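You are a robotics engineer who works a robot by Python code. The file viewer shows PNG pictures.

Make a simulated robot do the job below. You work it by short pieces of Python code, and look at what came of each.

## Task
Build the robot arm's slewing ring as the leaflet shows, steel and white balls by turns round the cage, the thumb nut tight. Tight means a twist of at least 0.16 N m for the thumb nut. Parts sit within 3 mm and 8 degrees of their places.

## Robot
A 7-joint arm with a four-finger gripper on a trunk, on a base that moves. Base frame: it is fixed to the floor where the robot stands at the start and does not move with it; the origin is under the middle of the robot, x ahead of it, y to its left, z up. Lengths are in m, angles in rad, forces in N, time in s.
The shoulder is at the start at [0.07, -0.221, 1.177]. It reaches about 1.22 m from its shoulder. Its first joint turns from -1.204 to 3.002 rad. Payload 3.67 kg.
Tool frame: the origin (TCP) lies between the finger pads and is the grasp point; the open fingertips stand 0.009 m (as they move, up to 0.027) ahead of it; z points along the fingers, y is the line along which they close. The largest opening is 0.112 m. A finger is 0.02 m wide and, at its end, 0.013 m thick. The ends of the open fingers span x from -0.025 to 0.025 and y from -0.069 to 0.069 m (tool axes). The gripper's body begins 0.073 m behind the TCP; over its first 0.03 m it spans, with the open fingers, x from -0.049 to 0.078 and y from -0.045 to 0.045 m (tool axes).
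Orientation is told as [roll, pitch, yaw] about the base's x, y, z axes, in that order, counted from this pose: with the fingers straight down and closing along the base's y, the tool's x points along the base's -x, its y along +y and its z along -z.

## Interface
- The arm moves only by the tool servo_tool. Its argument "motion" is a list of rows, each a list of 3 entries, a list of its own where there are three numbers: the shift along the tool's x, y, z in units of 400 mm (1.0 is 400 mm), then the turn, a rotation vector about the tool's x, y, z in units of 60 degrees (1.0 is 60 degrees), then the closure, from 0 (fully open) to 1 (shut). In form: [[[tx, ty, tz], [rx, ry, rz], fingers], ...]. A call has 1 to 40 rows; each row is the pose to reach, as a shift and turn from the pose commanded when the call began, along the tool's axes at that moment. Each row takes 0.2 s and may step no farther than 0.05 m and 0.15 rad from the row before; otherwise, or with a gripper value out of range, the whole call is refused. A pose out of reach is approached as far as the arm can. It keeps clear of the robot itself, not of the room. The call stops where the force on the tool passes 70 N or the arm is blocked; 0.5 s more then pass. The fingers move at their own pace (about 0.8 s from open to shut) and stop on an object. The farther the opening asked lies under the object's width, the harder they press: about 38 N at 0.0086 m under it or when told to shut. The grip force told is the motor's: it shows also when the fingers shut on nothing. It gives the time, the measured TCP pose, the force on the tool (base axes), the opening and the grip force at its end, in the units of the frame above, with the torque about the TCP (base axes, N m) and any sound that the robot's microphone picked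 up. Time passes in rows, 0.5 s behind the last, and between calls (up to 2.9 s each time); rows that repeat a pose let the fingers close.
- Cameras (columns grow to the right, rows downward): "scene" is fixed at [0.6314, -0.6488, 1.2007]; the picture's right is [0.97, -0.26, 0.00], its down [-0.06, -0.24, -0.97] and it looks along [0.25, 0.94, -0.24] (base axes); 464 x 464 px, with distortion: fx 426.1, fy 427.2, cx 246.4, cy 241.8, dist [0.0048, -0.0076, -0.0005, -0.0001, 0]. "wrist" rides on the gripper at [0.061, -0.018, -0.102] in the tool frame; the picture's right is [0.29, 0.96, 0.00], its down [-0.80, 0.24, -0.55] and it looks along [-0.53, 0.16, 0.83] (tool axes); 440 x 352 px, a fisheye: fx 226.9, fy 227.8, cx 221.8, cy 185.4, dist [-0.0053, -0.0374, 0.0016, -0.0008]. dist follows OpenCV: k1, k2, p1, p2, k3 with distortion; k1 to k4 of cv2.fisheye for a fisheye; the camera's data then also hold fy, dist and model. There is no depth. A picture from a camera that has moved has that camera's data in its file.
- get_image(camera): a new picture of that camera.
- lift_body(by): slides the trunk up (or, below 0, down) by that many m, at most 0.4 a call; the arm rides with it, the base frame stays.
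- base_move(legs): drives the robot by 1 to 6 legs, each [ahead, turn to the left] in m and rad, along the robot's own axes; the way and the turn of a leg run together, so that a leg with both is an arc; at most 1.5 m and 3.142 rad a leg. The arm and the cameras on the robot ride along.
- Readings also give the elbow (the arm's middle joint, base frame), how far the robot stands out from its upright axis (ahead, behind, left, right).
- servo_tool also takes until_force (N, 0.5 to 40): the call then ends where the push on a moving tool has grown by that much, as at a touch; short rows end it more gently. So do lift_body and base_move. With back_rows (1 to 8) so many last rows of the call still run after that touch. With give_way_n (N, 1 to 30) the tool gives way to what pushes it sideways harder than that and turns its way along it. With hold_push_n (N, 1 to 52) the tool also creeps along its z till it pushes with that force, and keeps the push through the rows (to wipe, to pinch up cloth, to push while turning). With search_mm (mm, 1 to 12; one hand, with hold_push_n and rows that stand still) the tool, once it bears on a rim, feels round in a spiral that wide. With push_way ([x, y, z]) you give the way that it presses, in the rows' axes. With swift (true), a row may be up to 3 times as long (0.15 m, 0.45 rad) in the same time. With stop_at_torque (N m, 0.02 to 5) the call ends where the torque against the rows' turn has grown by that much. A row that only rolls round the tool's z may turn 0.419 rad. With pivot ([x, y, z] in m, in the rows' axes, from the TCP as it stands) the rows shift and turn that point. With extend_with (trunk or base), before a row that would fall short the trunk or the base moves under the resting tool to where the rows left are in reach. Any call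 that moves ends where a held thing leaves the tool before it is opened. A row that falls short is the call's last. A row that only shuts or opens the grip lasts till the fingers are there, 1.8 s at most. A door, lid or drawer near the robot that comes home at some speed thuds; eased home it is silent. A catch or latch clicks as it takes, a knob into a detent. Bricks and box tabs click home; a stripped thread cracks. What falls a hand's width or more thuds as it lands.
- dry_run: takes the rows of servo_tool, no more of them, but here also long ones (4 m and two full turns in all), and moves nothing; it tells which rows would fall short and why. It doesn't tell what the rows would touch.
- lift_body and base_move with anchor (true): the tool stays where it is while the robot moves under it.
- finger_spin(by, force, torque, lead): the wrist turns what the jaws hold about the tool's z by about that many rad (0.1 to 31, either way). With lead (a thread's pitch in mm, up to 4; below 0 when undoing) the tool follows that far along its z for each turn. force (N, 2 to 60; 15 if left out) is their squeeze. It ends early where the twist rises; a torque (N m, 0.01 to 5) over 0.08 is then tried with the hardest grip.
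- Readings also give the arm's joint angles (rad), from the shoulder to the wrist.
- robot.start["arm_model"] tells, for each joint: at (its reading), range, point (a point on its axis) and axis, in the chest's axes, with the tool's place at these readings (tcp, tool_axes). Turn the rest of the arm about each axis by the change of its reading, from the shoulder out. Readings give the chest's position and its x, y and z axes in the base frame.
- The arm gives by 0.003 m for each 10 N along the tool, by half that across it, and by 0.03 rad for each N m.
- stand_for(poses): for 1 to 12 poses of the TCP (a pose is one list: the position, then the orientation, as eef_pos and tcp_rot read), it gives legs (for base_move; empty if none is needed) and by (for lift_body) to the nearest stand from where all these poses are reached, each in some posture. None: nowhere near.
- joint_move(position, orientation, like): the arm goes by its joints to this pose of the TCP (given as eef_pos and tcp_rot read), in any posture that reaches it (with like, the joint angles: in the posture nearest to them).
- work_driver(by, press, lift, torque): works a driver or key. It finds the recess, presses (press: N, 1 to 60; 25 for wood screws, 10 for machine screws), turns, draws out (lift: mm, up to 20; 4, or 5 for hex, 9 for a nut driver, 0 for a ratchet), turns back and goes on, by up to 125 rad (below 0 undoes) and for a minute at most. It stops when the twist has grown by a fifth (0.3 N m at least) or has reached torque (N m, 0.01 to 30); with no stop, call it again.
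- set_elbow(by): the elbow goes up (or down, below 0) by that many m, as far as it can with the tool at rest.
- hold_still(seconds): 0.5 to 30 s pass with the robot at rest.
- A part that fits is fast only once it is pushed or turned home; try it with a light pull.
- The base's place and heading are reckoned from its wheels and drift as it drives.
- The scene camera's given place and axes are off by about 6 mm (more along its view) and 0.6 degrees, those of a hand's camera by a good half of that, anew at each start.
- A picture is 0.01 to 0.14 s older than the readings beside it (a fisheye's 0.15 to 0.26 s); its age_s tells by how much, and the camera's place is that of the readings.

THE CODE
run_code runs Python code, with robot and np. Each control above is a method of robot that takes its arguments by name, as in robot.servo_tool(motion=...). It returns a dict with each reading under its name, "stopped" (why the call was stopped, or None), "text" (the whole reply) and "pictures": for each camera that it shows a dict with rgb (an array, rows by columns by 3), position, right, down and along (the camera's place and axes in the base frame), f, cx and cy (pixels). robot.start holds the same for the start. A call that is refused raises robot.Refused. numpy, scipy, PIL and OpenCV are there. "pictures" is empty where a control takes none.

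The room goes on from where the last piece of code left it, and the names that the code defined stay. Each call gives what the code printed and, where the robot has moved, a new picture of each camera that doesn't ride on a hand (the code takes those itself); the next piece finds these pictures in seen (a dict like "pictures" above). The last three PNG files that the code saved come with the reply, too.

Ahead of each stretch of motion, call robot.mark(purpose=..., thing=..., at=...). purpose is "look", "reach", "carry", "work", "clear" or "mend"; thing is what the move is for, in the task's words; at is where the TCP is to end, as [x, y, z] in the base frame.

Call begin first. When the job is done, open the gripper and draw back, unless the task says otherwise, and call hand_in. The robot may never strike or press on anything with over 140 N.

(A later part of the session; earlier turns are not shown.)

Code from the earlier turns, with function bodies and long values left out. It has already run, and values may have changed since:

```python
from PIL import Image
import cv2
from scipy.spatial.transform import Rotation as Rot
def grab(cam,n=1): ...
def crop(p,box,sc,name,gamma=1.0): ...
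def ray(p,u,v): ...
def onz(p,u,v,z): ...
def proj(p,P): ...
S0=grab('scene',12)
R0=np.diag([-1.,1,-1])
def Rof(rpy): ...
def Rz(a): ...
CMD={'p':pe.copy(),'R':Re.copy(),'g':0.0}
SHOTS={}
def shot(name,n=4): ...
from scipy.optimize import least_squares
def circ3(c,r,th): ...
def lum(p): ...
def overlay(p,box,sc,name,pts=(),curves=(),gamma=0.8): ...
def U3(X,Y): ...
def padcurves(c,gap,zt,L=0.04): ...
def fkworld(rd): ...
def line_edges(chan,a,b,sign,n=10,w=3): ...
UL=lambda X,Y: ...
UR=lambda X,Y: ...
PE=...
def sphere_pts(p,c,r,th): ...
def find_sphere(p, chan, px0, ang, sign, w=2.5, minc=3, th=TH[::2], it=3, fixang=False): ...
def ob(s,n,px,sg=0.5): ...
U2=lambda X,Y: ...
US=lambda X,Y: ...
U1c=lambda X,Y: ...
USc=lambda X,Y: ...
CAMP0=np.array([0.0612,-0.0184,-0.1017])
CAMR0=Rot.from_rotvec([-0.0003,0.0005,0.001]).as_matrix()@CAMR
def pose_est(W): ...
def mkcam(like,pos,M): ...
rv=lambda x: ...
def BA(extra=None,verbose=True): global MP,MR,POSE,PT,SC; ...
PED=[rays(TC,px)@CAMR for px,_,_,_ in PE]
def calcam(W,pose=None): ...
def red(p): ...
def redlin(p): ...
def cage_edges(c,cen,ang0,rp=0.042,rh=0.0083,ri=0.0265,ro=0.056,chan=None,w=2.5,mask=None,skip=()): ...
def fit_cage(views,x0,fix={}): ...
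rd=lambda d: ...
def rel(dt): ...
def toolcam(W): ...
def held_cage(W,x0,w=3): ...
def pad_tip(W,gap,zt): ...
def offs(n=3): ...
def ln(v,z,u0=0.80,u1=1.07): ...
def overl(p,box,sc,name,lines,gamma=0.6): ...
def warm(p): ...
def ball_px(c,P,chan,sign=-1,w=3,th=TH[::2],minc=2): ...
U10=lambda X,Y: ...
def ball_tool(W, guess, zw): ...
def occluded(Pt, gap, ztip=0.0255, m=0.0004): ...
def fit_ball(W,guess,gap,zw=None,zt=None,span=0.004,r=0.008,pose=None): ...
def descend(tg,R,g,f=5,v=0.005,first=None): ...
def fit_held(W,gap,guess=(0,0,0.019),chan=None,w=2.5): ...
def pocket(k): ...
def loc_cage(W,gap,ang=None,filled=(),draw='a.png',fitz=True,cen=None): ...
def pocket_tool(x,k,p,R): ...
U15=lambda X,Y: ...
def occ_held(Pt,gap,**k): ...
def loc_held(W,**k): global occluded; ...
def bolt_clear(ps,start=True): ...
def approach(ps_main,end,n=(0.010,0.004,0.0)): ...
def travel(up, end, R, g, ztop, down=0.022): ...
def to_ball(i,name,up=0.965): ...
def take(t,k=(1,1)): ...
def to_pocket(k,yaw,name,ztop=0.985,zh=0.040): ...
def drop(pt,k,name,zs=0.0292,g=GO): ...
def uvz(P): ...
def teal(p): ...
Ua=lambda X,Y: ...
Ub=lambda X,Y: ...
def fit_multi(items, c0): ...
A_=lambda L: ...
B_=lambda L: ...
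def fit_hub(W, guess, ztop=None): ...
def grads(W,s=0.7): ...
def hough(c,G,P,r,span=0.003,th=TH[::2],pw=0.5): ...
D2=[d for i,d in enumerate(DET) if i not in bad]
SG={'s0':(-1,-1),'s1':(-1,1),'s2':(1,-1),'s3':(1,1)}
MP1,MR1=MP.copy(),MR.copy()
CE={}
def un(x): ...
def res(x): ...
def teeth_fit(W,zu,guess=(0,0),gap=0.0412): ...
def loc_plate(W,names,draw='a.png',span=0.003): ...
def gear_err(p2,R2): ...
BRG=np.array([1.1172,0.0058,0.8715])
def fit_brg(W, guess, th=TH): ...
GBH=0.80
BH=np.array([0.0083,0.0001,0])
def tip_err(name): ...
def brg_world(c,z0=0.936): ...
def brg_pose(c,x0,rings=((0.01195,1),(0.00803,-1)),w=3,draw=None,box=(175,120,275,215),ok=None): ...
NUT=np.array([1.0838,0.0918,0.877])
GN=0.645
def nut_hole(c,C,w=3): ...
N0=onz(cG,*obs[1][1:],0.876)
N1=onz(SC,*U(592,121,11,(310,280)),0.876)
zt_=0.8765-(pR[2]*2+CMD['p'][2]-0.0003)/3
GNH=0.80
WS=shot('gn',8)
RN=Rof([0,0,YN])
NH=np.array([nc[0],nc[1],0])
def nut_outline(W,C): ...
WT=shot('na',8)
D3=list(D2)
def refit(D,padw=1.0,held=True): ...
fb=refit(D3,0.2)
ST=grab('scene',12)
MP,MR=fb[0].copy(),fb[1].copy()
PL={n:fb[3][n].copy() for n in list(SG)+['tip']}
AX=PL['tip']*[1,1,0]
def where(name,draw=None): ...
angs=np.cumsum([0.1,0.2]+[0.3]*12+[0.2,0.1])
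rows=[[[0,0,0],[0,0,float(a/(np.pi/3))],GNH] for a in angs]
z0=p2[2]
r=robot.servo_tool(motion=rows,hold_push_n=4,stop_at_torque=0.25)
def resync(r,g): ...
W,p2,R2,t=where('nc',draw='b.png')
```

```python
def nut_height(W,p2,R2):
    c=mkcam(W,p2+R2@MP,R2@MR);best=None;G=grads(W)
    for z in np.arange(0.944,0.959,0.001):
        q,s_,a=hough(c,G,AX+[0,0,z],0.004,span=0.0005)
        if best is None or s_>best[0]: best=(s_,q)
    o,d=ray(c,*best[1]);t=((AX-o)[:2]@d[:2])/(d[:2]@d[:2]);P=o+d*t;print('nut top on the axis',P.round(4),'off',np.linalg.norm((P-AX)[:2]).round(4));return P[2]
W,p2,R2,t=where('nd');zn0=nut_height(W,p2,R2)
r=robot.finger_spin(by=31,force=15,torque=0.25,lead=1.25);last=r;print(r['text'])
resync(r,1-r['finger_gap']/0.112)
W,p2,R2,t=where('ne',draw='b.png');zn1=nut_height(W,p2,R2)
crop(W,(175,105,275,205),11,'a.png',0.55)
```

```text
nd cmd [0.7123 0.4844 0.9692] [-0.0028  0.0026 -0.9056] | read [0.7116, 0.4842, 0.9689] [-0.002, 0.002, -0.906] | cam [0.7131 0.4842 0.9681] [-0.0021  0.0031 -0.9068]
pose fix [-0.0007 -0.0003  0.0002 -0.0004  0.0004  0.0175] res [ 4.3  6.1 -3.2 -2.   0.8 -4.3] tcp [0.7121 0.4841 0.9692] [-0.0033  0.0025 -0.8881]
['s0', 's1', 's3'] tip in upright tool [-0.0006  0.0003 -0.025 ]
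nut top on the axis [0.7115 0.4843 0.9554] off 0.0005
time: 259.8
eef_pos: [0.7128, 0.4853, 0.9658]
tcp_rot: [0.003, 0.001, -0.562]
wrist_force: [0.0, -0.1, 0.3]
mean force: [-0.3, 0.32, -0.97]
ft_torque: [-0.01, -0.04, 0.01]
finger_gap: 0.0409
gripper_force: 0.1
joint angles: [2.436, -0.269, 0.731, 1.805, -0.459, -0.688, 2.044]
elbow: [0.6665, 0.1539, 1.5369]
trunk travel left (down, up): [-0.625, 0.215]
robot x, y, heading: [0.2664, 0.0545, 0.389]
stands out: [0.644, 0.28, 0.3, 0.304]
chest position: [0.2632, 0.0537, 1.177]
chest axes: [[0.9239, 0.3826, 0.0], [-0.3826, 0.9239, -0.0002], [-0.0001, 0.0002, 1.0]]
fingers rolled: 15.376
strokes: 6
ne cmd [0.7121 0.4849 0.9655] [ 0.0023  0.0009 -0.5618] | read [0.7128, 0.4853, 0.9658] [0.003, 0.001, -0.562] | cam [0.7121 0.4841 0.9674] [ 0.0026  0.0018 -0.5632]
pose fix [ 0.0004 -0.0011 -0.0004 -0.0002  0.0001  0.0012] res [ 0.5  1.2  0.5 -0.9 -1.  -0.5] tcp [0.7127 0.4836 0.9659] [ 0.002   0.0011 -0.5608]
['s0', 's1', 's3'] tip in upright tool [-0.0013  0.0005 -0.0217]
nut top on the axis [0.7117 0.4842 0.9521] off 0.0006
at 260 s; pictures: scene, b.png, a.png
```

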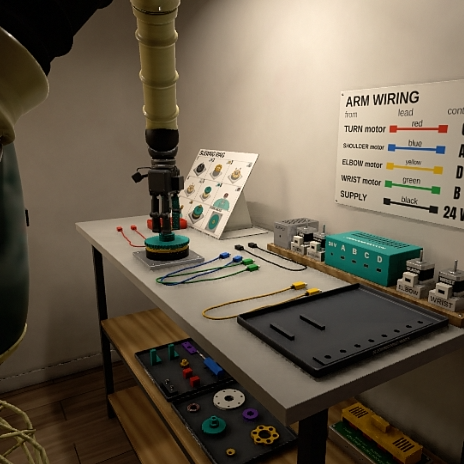

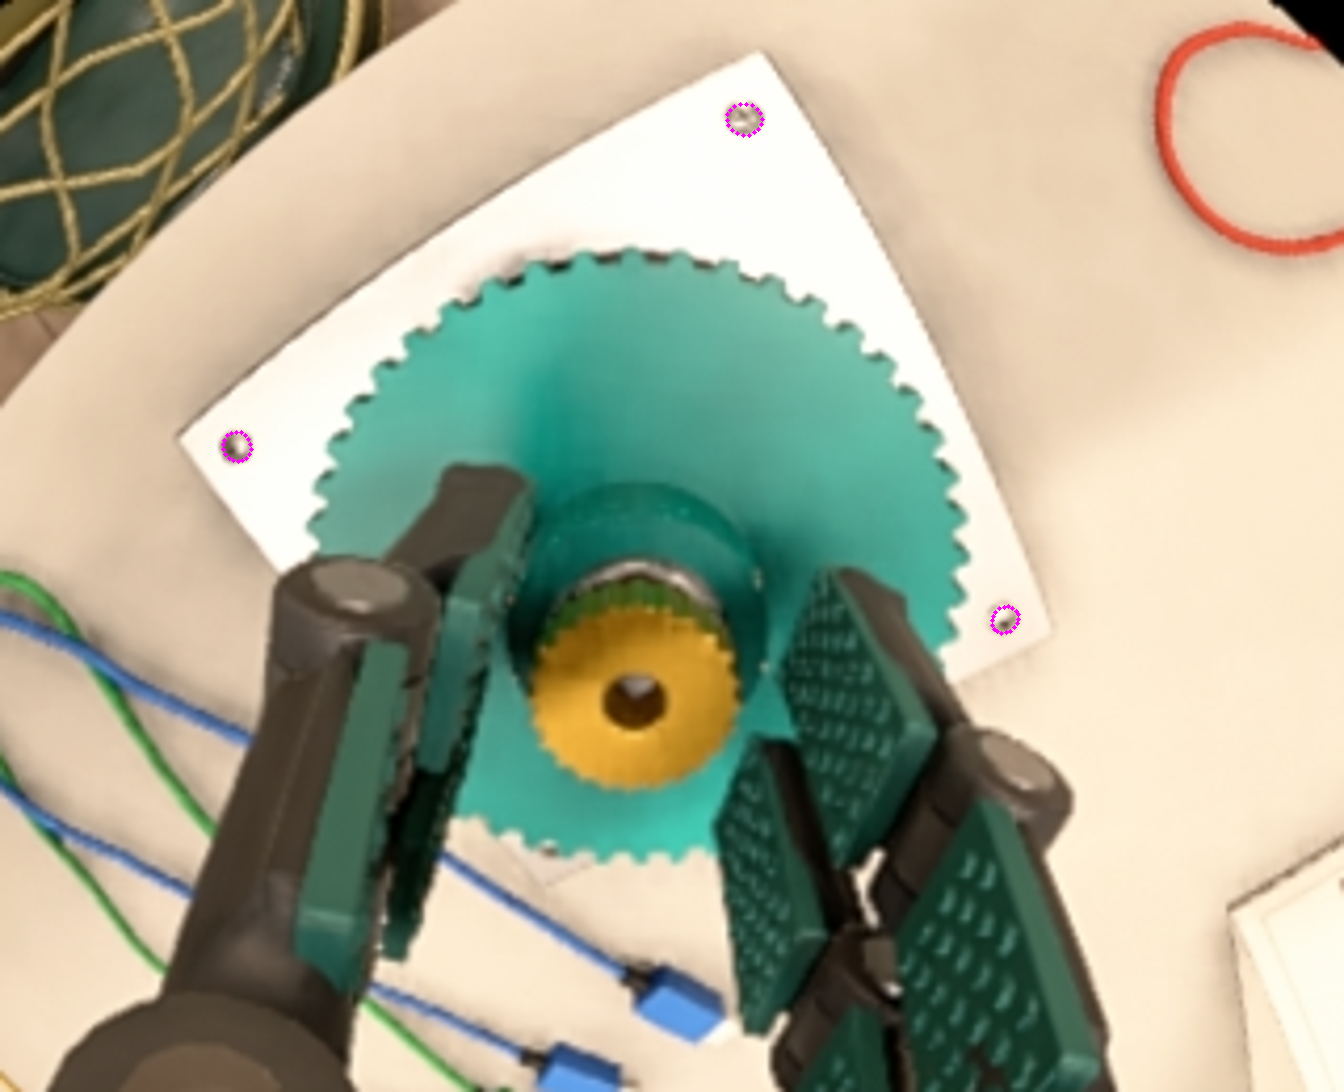

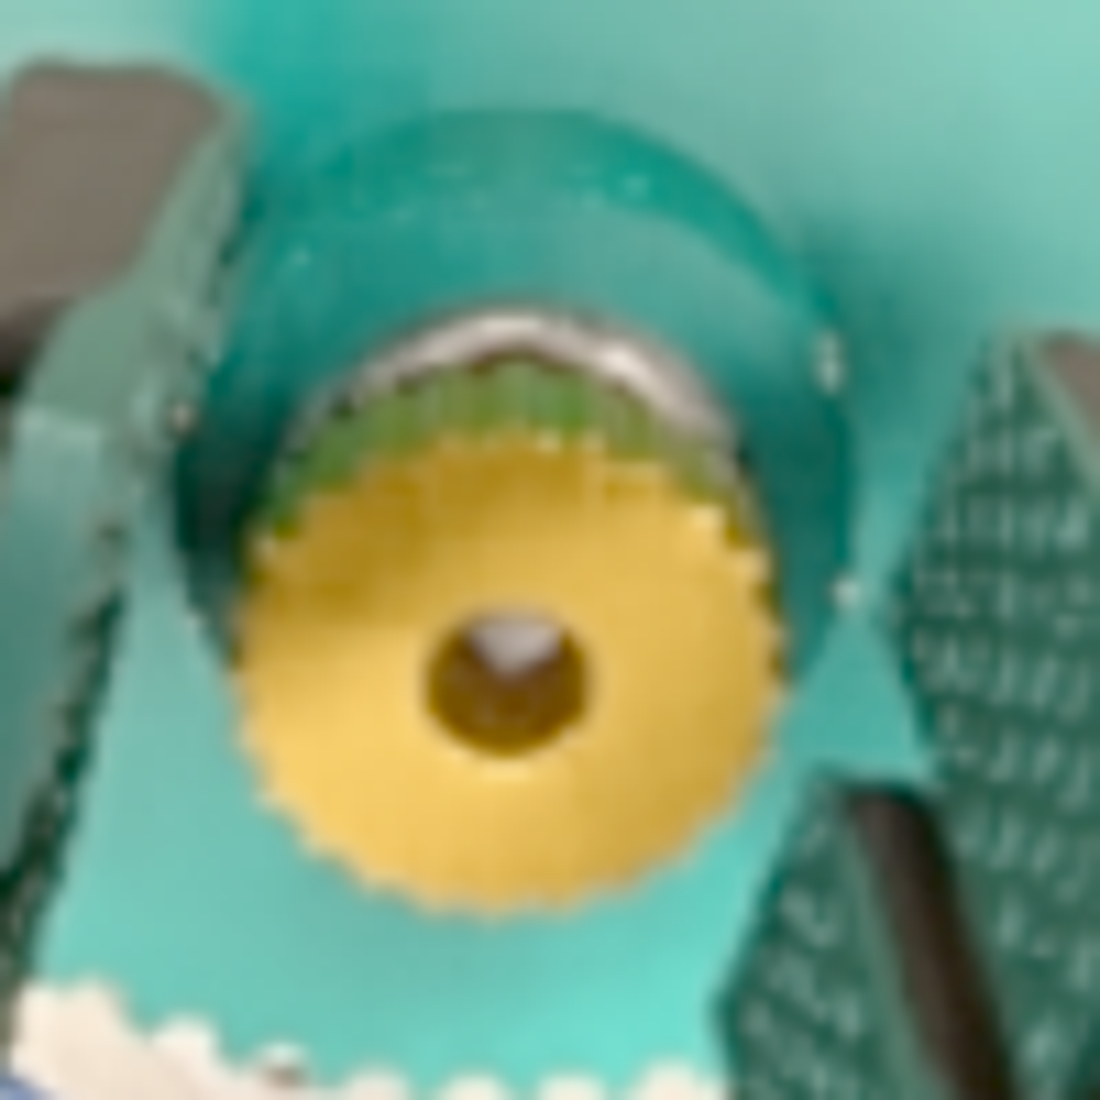

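```python
robot.mark(purpose='work', thing='thumb nut', at=[0.7125,0.4845,0.961])
r=robot.finger_spin(by=31,force=15,torque=0.25,lead=1.25)
print(r['text'])
last=r; resync(r,1-r['finger_gap']/0.112)
W,p2,R2,t=where('spin2',draw='b.png')
print(nut_height(W,p2,R2))
```

```text
time: 305.1
eef_pos: [0.7114, 0.4839, 0.962]
tcp_rot: [0.002, 0.009, 2.733]
wrist_force: [0.2, 0.2, 0.4]
mean force: [-0.04, 0.27, 0.1]
ft_torque: [-0.03, 0.01, 0.03]
finger_gap: 0.0413
gripper_force: 0.1
joint angles: [2.046, 0.021, 1.114, 1.805, -1.161, -1.079, -0.777]
elbow: [0.8391, 0.0728, 1.4032]
trunk travel left (down, up): [-0.626, 0.214]
robot x, y, heading: [0.2664, 0.0545, 0.389]
stands out: [0.658, 0.28, 0.3, 0.302]
chest position: [0.2648, 0.054, 1.179]
chest axes: [[0.9239, 0.3826, -0.0002], [-0.3826, 0.9239, 0.0001], [0.0002, 0.0, 1.0]]
fingers rolled: 6.964
strokes: 5
stopped: the twist at the wrist rose to the torque asked for
spin2 cmd [0.7118 0.4843 0.9632] [1.300e-03 9.700e-03 2.735e+00] | read [0.7114, 0.4839, 0.962] [0.002, 0.009, 2.733] | cam [0.7124 0.4847 0.962 ] [1.9000e-03 9.7000e-03 2.7347e+00]
pose fix [-0.     -0.      0.0012  0.      0.0003  0.0078] res [ 5.1 -1.2 -2.9  1.6 -1.2  0.3] tcp [0.7118 0.4843 0.9641] [1.500e-03 9.300e-03 2.743e+00]
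['s0', 's2', 's3'] tip in upright tool [ 0.0004 -0.0004 -0.0199]
nut top on the axis [0.7118 0.4842 0.9517] off 0.0005
0.9516574771432427
at 305 s; pictures: scene, b.png
```

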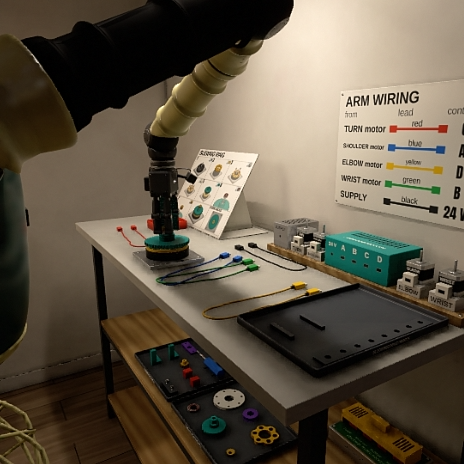

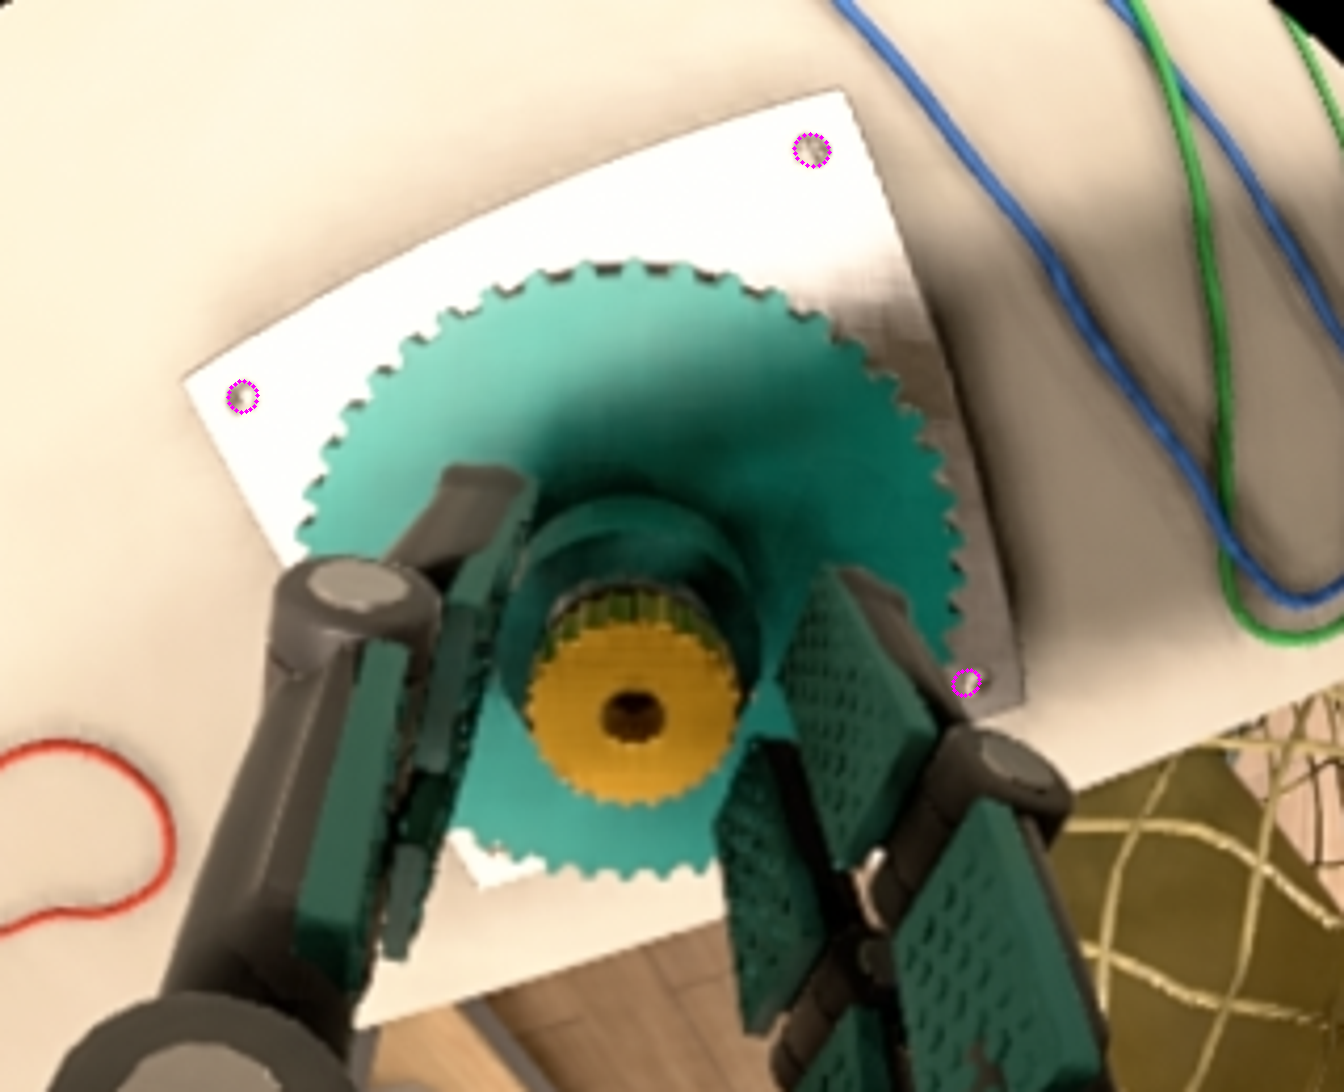

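```python
import inspect
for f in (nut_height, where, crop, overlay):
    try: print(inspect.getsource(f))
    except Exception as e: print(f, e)
crop(grab('scene',12),(135,205,200,270),16,'a.png',0.5)
W=grab('wrist',10)
print(W['rgb'].shape)
crop(W,(185,180,285,300),10,'b.png',0.6)
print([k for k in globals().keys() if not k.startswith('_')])
```

```text
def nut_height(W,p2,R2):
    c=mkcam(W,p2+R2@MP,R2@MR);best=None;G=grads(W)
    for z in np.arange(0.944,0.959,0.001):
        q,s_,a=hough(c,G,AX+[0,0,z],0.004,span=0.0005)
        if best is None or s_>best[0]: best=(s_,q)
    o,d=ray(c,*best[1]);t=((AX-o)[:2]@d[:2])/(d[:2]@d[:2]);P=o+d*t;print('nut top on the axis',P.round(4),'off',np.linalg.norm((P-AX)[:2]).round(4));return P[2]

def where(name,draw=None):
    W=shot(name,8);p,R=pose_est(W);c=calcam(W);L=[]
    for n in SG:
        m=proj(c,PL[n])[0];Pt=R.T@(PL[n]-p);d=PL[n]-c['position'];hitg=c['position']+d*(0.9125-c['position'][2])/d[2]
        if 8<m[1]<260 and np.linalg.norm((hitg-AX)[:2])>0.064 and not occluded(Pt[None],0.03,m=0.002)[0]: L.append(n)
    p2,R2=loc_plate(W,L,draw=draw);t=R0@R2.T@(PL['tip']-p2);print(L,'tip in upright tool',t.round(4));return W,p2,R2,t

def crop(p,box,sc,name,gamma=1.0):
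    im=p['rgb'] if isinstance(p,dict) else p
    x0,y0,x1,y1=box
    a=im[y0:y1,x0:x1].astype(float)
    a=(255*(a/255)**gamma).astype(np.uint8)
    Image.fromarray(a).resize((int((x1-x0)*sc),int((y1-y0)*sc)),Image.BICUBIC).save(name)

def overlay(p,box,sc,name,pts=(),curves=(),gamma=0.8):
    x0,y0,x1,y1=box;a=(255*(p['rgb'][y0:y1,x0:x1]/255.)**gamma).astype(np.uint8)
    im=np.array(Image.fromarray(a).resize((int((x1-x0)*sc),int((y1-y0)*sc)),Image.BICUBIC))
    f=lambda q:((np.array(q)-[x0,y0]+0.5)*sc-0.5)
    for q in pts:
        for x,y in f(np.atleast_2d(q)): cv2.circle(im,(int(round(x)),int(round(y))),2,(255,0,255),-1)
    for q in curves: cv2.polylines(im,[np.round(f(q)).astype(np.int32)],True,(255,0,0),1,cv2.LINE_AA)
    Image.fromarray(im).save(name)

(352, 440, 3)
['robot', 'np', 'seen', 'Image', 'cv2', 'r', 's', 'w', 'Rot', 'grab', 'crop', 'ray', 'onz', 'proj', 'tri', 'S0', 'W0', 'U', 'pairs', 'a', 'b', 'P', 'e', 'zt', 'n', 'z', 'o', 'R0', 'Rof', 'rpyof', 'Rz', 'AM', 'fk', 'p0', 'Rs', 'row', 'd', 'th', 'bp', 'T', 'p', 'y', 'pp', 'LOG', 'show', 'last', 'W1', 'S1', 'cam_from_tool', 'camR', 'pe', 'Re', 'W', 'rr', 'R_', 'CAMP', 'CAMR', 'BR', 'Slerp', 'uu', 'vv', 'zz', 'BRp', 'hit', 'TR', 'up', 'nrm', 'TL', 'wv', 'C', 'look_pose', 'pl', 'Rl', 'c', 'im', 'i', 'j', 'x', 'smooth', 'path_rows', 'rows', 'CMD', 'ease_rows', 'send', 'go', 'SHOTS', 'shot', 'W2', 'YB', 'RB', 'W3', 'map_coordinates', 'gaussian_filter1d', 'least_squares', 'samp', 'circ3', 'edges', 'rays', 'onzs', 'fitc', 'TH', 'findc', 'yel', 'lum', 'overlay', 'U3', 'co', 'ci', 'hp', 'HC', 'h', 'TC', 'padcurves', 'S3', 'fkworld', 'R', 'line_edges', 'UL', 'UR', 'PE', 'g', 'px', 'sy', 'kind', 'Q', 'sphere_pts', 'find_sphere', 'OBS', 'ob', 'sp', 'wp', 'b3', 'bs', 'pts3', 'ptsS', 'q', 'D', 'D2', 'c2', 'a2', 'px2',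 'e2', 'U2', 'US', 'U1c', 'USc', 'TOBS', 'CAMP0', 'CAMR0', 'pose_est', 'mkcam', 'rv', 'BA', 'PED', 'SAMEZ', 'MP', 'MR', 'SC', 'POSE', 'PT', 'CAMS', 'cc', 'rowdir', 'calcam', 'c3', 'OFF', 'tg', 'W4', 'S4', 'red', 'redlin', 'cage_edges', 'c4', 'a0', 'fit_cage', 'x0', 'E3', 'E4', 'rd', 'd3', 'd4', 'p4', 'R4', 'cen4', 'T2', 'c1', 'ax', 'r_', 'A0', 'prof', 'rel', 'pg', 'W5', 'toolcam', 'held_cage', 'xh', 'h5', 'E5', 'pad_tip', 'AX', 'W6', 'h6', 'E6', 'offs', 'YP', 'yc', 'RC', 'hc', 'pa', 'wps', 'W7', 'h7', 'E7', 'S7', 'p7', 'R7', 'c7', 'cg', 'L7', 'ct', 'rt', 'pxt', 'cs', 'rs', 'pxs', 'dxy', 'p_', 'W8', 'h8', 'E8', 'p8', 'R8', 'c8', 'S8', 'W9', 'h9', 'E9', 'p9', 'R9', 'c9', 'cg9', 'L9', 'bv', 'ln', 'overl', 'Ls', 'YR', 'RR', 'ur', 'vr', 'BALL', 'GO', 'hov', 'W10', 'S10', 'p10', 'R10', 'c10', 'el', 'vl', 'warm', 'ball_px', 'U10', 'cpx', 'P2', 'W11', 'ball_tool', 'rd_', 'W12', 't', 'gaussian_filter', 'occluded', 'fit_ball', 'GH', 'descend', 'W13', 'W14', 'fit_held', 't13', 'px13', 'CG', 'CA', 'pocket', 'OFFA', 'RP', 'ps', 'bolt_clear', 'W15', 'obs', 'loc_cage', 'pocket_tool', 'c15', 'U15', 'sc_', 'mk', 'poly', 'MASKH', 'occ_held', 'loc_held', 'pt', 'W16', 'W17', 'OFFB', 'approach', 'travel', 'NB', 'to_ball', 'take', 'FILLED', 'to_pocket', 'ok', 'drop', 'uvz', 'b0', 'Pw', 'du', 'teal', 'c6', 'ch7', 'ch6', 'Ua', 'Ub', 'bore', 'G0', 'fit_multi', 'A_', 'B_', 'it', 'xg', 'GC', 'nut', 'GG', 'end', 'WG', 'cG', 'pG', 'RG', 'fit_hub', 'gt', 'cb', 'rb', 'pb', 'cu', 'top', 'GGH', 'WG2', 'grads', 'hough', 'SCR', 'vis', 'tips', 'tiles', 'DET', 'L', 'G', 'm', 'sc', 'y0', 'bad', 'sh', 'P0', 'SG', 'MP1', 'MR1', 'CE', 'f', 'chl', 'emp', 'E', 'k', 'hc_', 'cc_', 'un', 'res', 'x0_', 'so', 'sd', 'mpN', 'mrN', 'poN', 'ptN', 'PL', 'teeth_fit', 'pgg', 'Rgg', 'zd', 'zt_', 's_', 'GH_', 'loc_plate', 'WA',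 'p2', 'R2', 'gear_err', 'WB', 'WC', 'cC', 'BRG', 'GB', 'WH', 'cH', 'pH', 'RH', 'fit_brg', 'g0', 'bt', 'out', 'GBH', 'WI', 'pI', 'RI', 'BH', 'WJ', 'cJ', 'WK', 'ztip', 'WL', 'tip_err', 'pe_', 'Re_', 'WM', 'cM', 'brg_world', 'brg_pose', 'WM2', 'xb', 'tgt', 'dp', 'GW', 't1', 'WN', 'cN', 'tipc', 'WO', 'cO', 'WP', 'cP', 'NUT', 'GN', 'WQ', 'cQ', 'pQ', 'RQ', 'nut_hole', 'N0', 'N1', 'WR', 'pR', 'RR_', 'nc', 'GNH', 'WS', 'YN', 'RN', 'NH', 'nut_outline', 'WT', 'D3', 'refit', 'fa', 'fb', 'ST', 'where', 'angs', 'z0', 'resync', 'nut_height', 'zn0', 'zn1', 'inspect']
at 305 s; pictures: a.png, b.png
```

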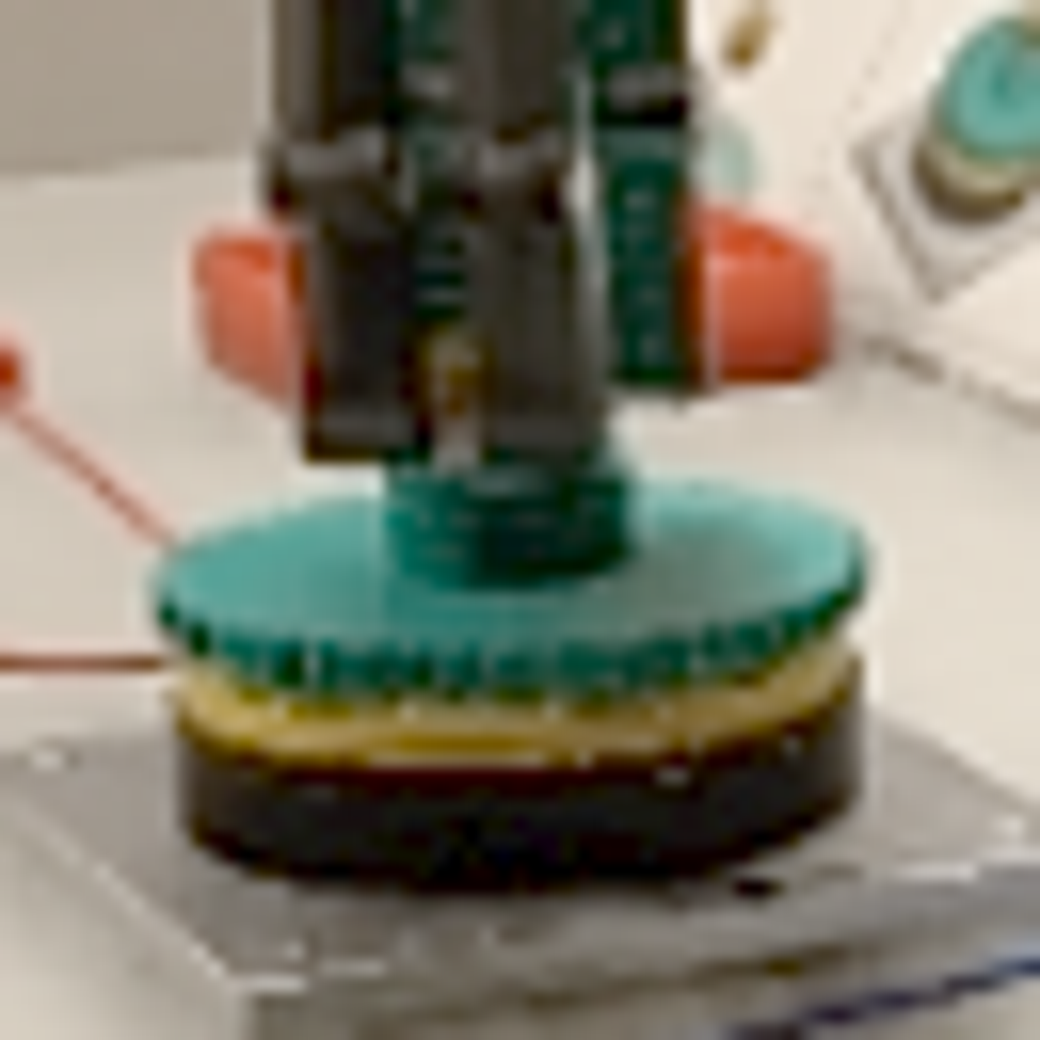

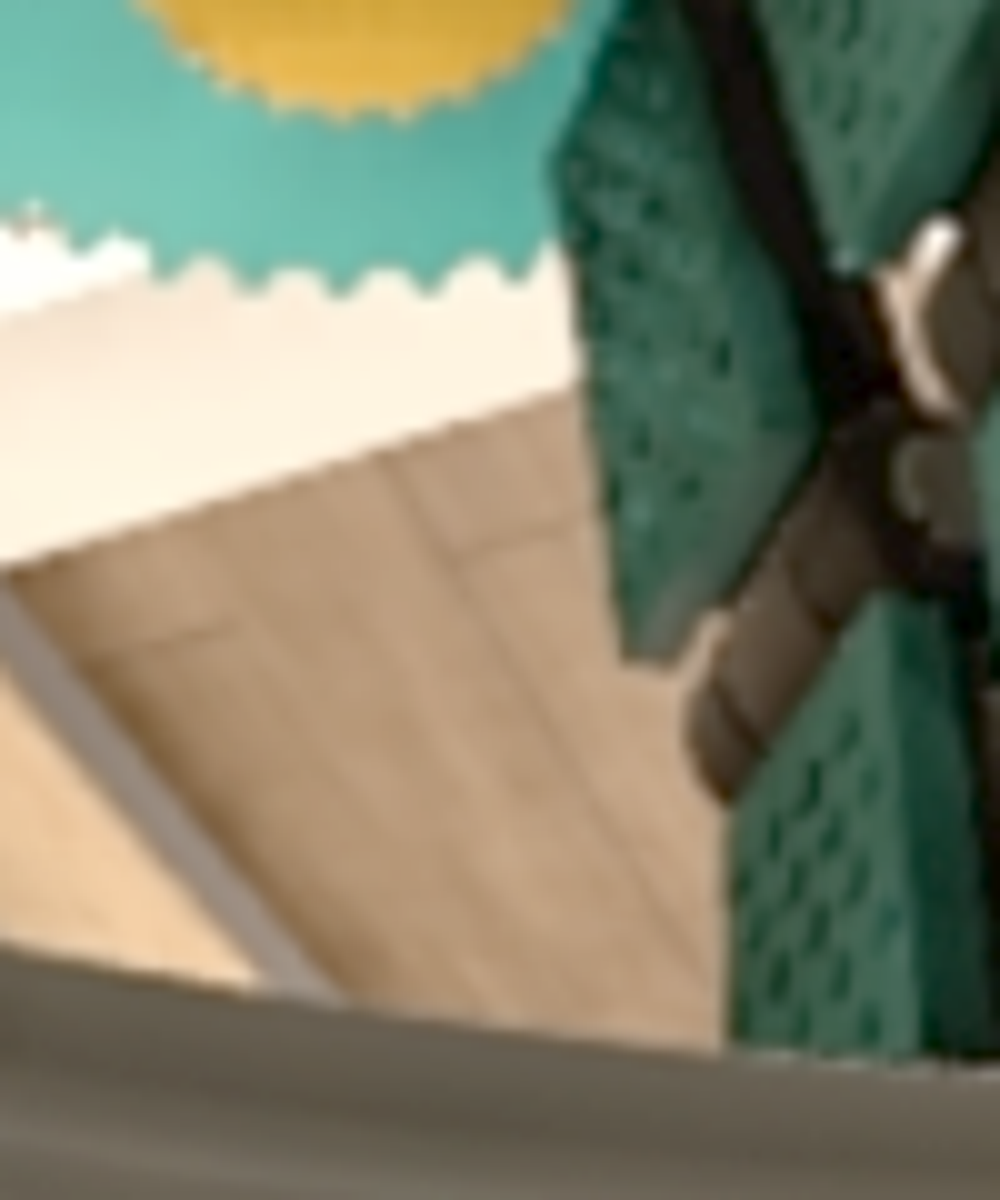

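```python
W,p2,R2,t=where('spin2b')
c=mkcam(W,p2+R2@MP,R2@MR)
th=np.linspace(0,2*np.pi,80)
def ring(z,r_): return proj(c,np.stack([AX[0]+r_*np.cos(th),AX[1]+r_*np.sin(th),np.full_like(th,z)],1))
print(AX, PL['tip'])
m=proj(c,np.array([AX[0],AX[1],0.94]))[0]; print(m)
x0,y0=int(m[0])-45,int(m[1])-45
crop(W,(x0,y0,x0+90,y0+90),12,'a.png',0.55)
overlay(W,(x0,y0,x0+90,y0+90),12,'b.png',curves=[ring(0.9517,0.015),ring(0.9397,0.015),ring(0.9517,0.004),ring(0.9315,0.022)],gamma=0.55)
print(list(SHOTS.keys()))
```

```text
spin2b cmd [0.7118 0.4843 0.9632] [1.300e-03 9.700e-03 2.735e+00] | read [0.7114, 0.4839, 0.962] [0.002, 0.009, 2.733] | cam [0.7124 0.4847 0.962 ] [1.9000e-03 9.7000e-03 2.7347e+00]
pose fix [-0.     -0.0001  0.0012 -0.      0.0003  0.008 ] res [ 5.2 -1.2 -3.   1.6 -1.2  0.3] tcp [0.7118 0.4843 0.9641] [1.5000e-03 9.3000e-03 2.7432e+00]
['s0', 's2', 's3'] tip in upright tool [ 0.0004 -0.0004 -0.02  ]
[0.71180591 0.48469469 0.        ] [0.71180591 0.48469469 0.94416145]
[219.25776804 160.88690897]
['W1', 'W2', 'W3', 'W4', 'W5', 'W6', 'W7', 'W8', 'W9', 'W10', 'W11', 'W12', 'W13', 'W14', 'W15', 'W16', 'W17', 'hb1', 'hp6', 'dp6', 'rp6', 'hb2', 'hp0', 'dp0', 'rp0', 'hb3', 'hp2', 'dp2', 'rp2', 'hb4', 'hp5', 'dp5', 'rp5', 'hb5', 'hp1', 'dp1', 'rp1', 'hb6', 'hp7', 'dp7', 'rp7', 'hb7', 'hp3', 'dp3', 'rp3', 'hg', 'gg', 'ga', 'gb', 'gc', 'hbr', 'gbr', 'ba', 'bb', 'bc', 'bd', 'be', 'bf', 'bf2', 'bg', 'bh', 'bi', 'hn', 'dn', 'gn', 'na', 'nb', 'nc', 'nd', 'ne', 'spin2', 'spin2b']
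at 305 s; pictures: a.png, b.png
```

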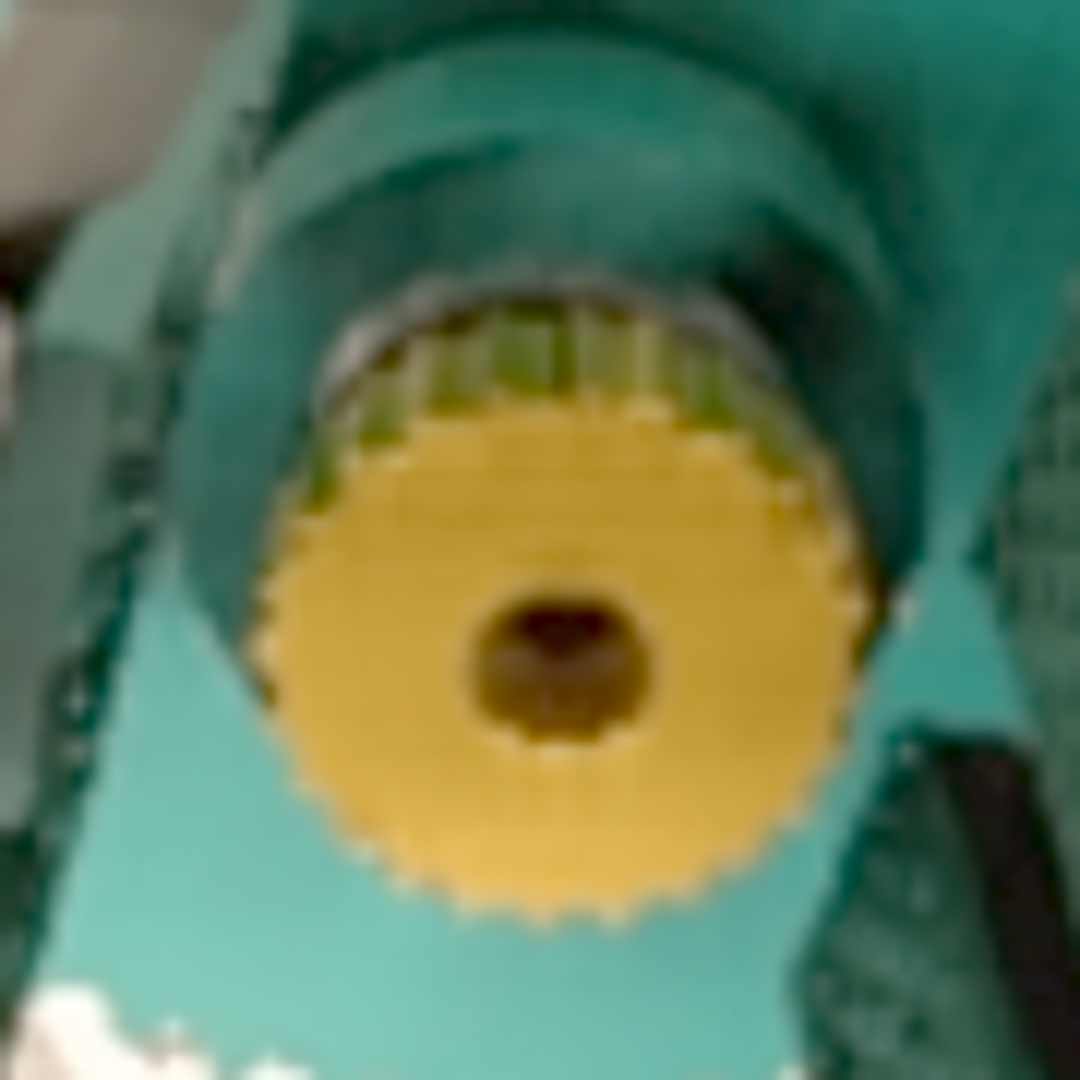

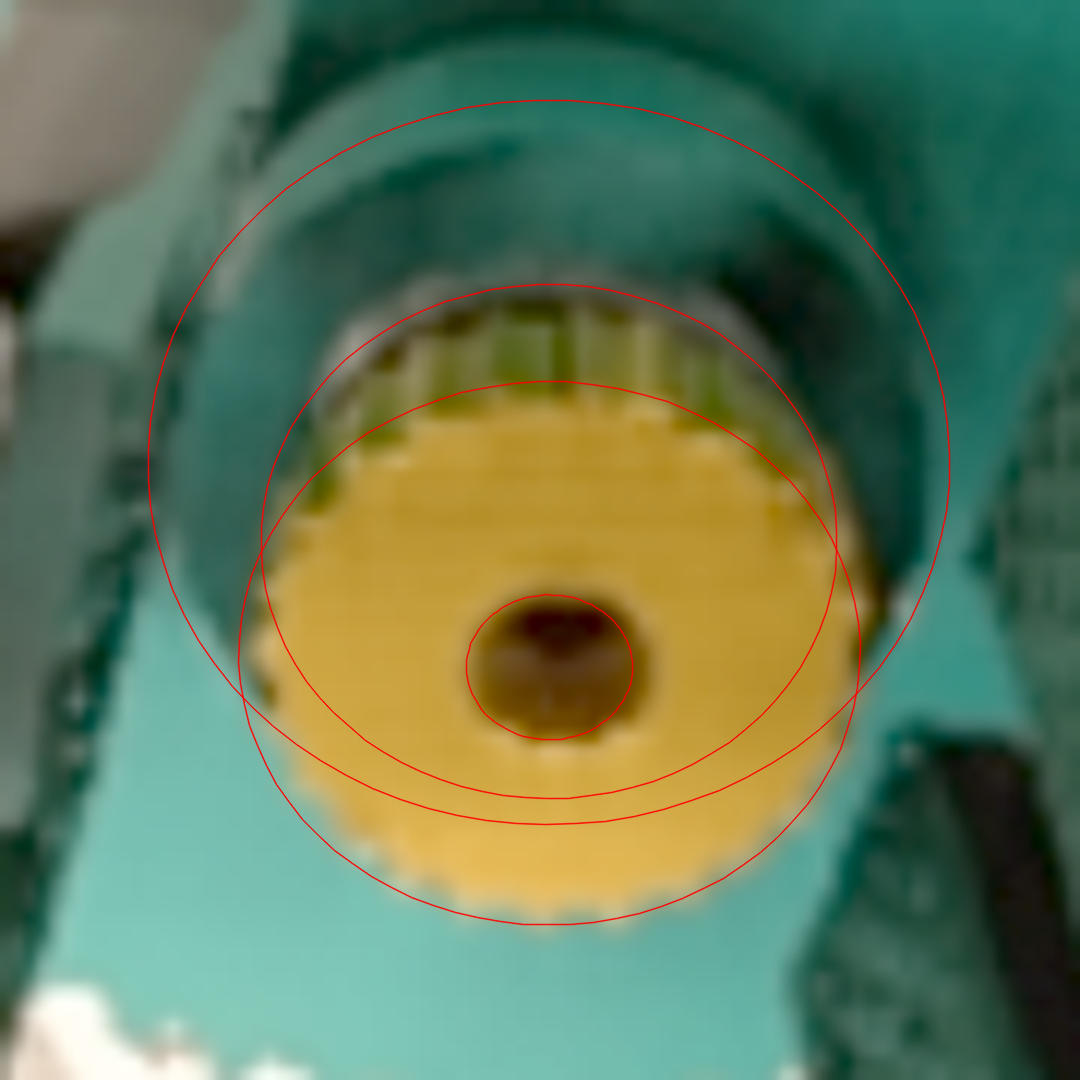

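```python
print(type(SHOTS['bi']))
def tile(names,pts,half=45,sc=6,gamma=0.6,name='a.png',cols=2):
    ims=[]
    for n,P_ in zip(names,pts):
        Ws=SHOTS[n]; c_=calcam(Ws); m=proj(c_,np.array(P_,float))[0]
        x0=int(np.clip(m[0]-half,0,440-2*half)); y0=int(np.clip(m[1]-half,0,352-2*half))
        a=(255*(Ws['rgb'][y0:y0+2*half,x0:x0+2*half]/255.)**gamma).astype(np.uint8)
        im=np.array(Image.fromarray(a).resize((2*half*sc,2*half*sc),Image.BICUBIC))
        cv2.putText(im,n,(10,30),0,1,(255,0,0),2); ims.append(im)
        print(n,np.round(c_['position'],3),m.round(1))
    while len(ims)%cols: ims.append(np.zeros_like(ims[0]))
    Image.fromarray(np.vstack([np.hstack(ims[i:i+cols]) for i in range(0,len(ims),cols)])).save(name)
print(NUT,GN,BRG)
A_=[AX[0],AX[1],0.935]
tile(['hn','dn','hbr','hg'],[NUT,NUT,NUT,NUT],name='a.png')
tile(['bh','bi','na','nb','nc','nd'],[A_]*6,name='b.png',cols=3,sc=5)
```

```text
<class 'dict'>
[1.0838 0.0918 0.877 ] 0.645 [1.1172 0.0058 0.8715]
hn [1.03  0.055 1.015] [220.4 152. ]
dn [1.029 0.056 0.996] [219.3 165.6]
hbr [ 1.053 -0.034  1.009] [330.8 191.5]
hg [ 0.959 -0.004  1.027] [230.8 234.9]
bh [0.65  0.447 1.054] [215.4 175.4]
bi [0.65  0.447 1.054] [215.5 175.2]
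na [0.772 0.512 1.078] [219.1 149.7]
nb [0.772 0.512 1.075] [219.3 151.7]
nc [0.66  0.522 1.07 ] [219.8 152.4]
nd [0.66  0.522 1.07 ] [219.8 152.4]
at 305 s; pictures: a.png, b.png
```

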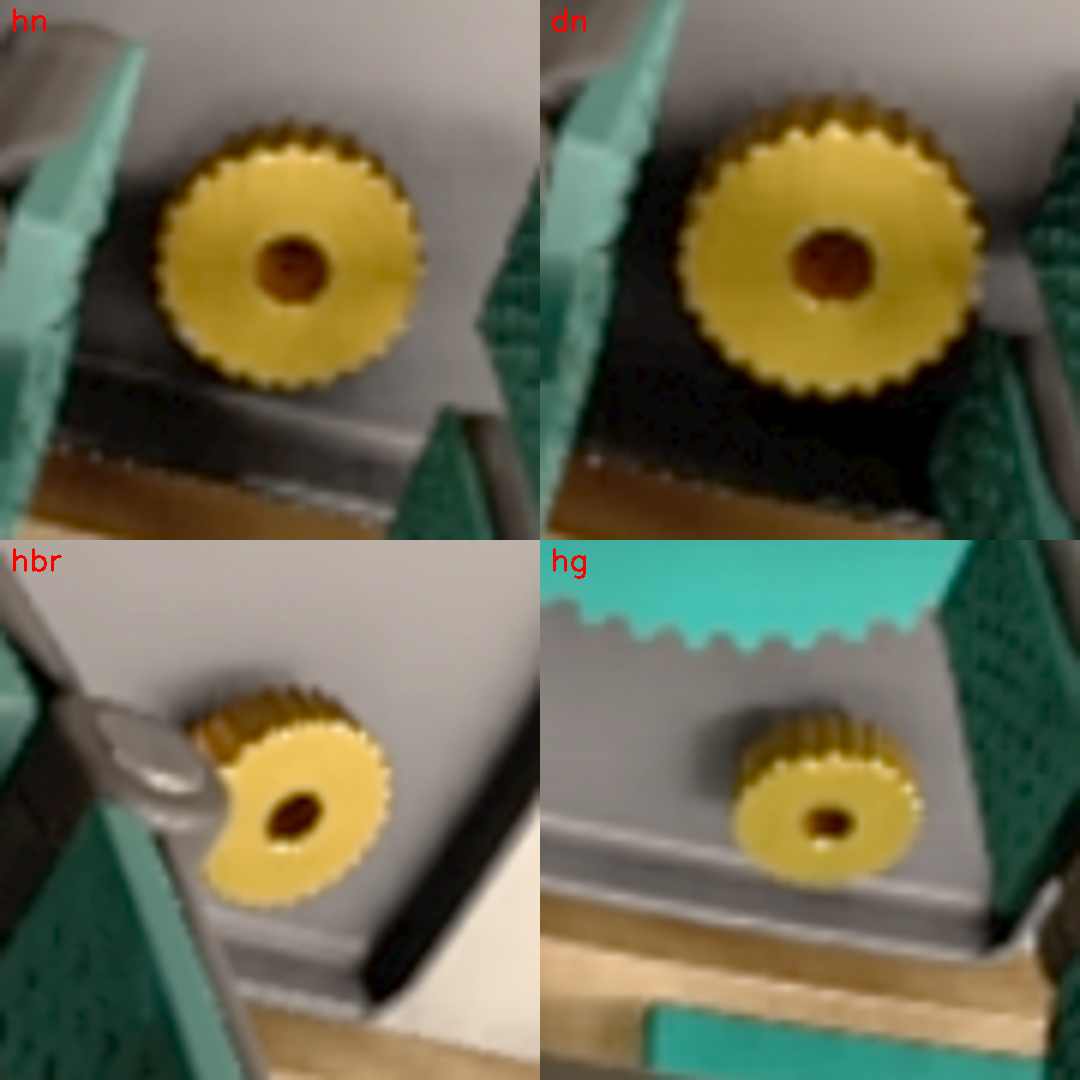

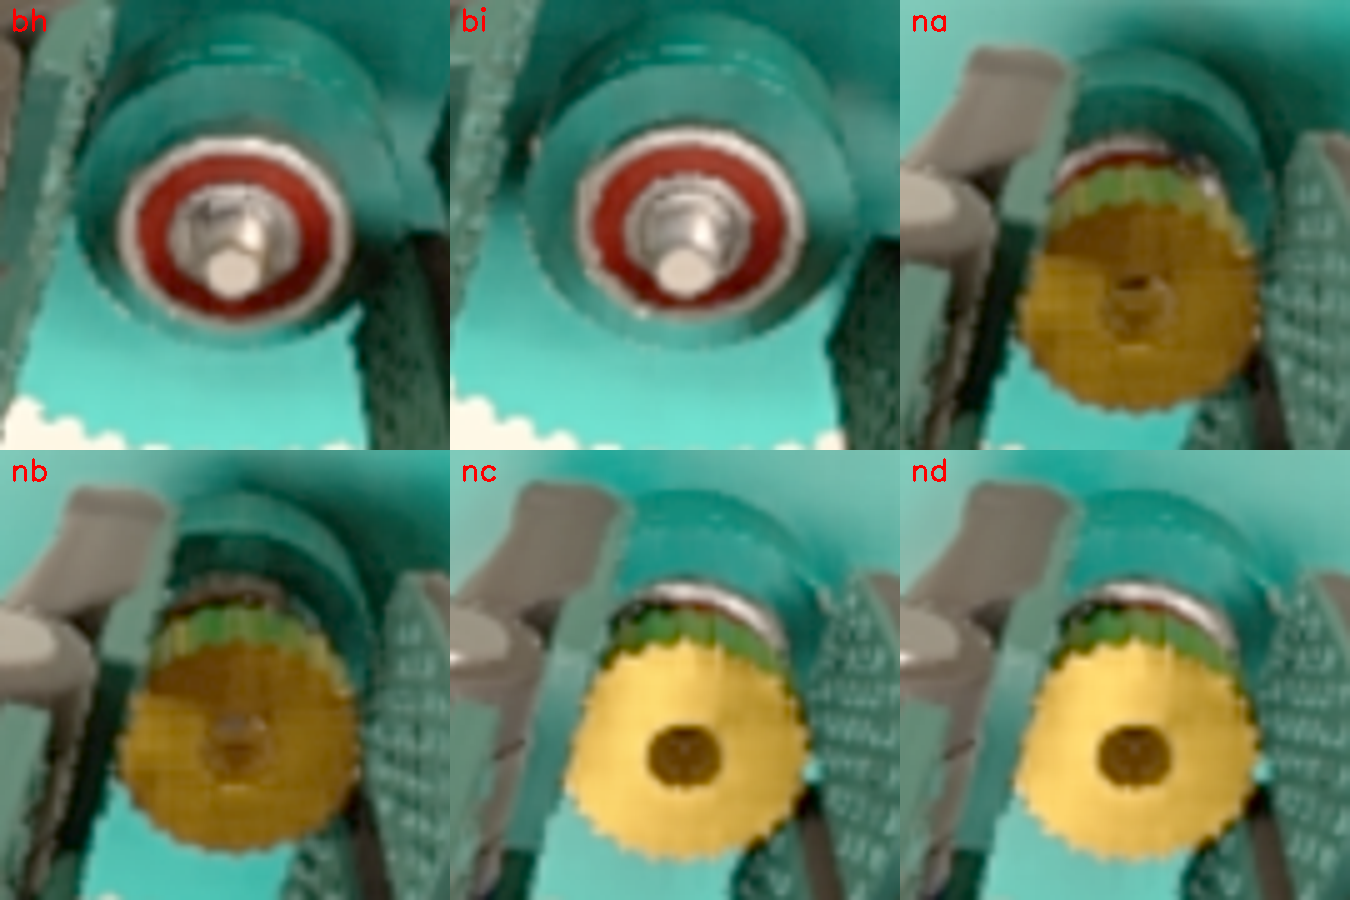

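```python
print(N0,N1,GNH,GBH,BH,NH, zn0, zn1, z0)
print({k:np.round(v,4) for k,v in PL.items()})
print({k:np.round(v,4) for k,v in PT.items()} if isinstance(PT,dict) else PT)
obs_=[]
for n in ['hn','dn','hbr','hg']:
    Ws=SHOTS[n];c_=calcam(Ws);G_=grads(Ws)
    q,s_,a=hough(c_,G_,NUT,0.004,span=0.004)
    print(n,q,s_)
    obs_.append((c_,q))
A=np.zeros((3,3));b_=np.zeros(3)
for c_,q in obs_:
    o,d=ray(c_,*q);d=d/np.linalg.norm(d);M=np.eye(3)-np.outer(d,d);A+=M;b_+=M@o
Pn=np.linalg.solve(A,b_);print(Pn,[np.round(proj(c_,Pn)[0]-q,2) for c_,q in obs_])
```

```text
[1.08537537 0.09462825 0.876     ] [1.08526496 0.09301423 0.876     ] 0.8 0.8 [0.0083 0.0001 0.    ] [0.00125998 0.0006218  0.        ] 0.9553671980850464 0.9520844651475923 0.9746431274712799
{'s0': array([0.6687, 0.4072, 0.8732]), 's1': array([0.6344, 0.5278, 0.8732]), 's2': array([0.7893, 0.4416, 0.8732]), 's3': array([0.7549, 0.5621, 0.8732]), 'tip': array([0.7118, 0.4847, 0.9442])}
{'b0': array([ 0.8963, -0.1195,  0.8741]), 'b1': array([ 0.9271, -0.11  ,  0.8741]), 'b2': array([ 0.9581, -0.1013,  0.8741]), 'b3': array([ 0.9888, -0.0918,  0.8741]), 'b4': array([ 1.0193, -0.0818,  0.8741]), 'b5': array([ 1.0501, -0.0722,  0.8741]), 'b6': array([ 1.081 , -0.0627,  0.8741]), 'b7': array([ 1.1121, -0.0533,  0.8741]), 'bp0': array([0.8679, 0.4565, 0.865 ]), 'bp1': array([0.8932, 0.4148, 0.8662]), 'brg': array([1.1167, 0.0051, 0.8701]), 'far': array([0.4223, 1.048 , 0.8591]), 'h0': array([ 0.855 , -0.0419,  0.8779]), 'h1': array([ 0.8556, -0.0097,  0.8779]), 'h2': array([0.8789, 0.0126, 0.8779]), 'h3': array([0.9109, 0.012 , 0.8779]), 'h4': array([ 0.9333, -0.0114,  0.8779]), 'h5': array([ 0.9324, -0.0437,  0.8779]), 'h6': array([ 0.9095, -0.0657,  0.8778]), 'h7': array([ 0.8771, -0.065 ,  0.8778]), 'kp0': array([0.926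 , 0.5244, 0.867 ]), 'kp1': array([0.9716, 0.5398, 0.8661]), 'l2i': array([0.9707, 0.8304, 1.0925]), 'l5': array([0.9006, 0.8698, 0.991 ]), 'l5i': array([0.9292, 0.8188, 1.0152]), 'l6': array([0.9379, 0.7401, 0.9891]), 'l7': array([0.8169, 0.9865, 0.9117]), 'l7i': array([0.8487, 0.936 , 0.9388]), 'l8': array([0.869 , 0.8604, 0.9345]), 'l9': array([0.8912, 0.7268, 0.9035]), 'nut': array([1.0825, 0.0895, 0.8773]), 'rp0': array([0.5834, 0.8694, 0.8634]), 's0': array([0.6723, 0.4081, 0.8716]), 's1': array([0.6366, 0.5296, 0.8717]), 's2': array([0.7941, 0.4424, 0.8717]), 'tip': array([0.7149, 0.486 , 0.9429]), 'yplug': array([0.9909, 0.1399, 0.8649])}
hn [223.37118051 151.57217643] 6.596378009463559
dn [222.53673105 163.76903233] 6.1508582101982805
hbr [333.57931106 191.89946495] 9.337072649458296
hg [232.85894688 235.60554466] 7.437779752386618
[1.08174456 0.09260438 0.87866922] [array([-0.19, -0.17]), array([-0.2 ,  1.32]), array([ 0.35, -0.48]), array([-0.04, -0.34])]
at 305 s; pictures: none, as the robot has not moved
```

```python
ims=[]
for n in ['hg','hbr']:
    Ws=SHOTS[n];c_=calcam(Ws);G_=grads(Ws)
    q,s_,a=hough(c_,G_,Pn,0.004,span=0.002)
    o,d=ray(c_,*q);Pc=o+d*(Pn[2]-o[2])/d[2]
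    cur=[proj(c_,circ3(Pc-[0,0,h_],0.0146,th)) for h_ in (0,0.010,0.016)]
    x0,y0=int(q[0])-28,int(q[1])-32
    overlay(Ws,(x0,y0,x0+56,y0+56),11,'t.png',curves=cur,gamma=0.6);i1=np.array(Image.open('t.png'))
    crop(Ws,(x0,y0,x0+56,y0+56),11,'t.png',0.6);i2=np.array(Image.open('t.png'))
    ims.append(np.hstack([i2,i1]))
Image.fromarray(np.vstack(ims)).save('a.png')
# bearing top in the tray by the same method
obs_=[]
for n in ['hbr','hn','hg','dn']:
    Ws=SHOTS[n];c_=calcam(Ws);m=proj(c_,BRG)[0];print(n,m)
# early scene picture of nut in tray
m=proj(SC,Pn)[0];print(m)
x0,y0=int(m[0])-25,int(m[1])-15
crop(S0,(x0,y0,x0+60,y0+40),18,'b.png',0.55)
import os; os.remove('t.png')
```

```text
hbr [215.65310971 163.63298542]
hn [ 97.22882073 127.81286032]
hg [136.40781517 214.45820069]
dn [ 83.82699411 137.86569235]
[362.05928706 289.57535293]
at 305 s; pictures: a.png, b.png
```

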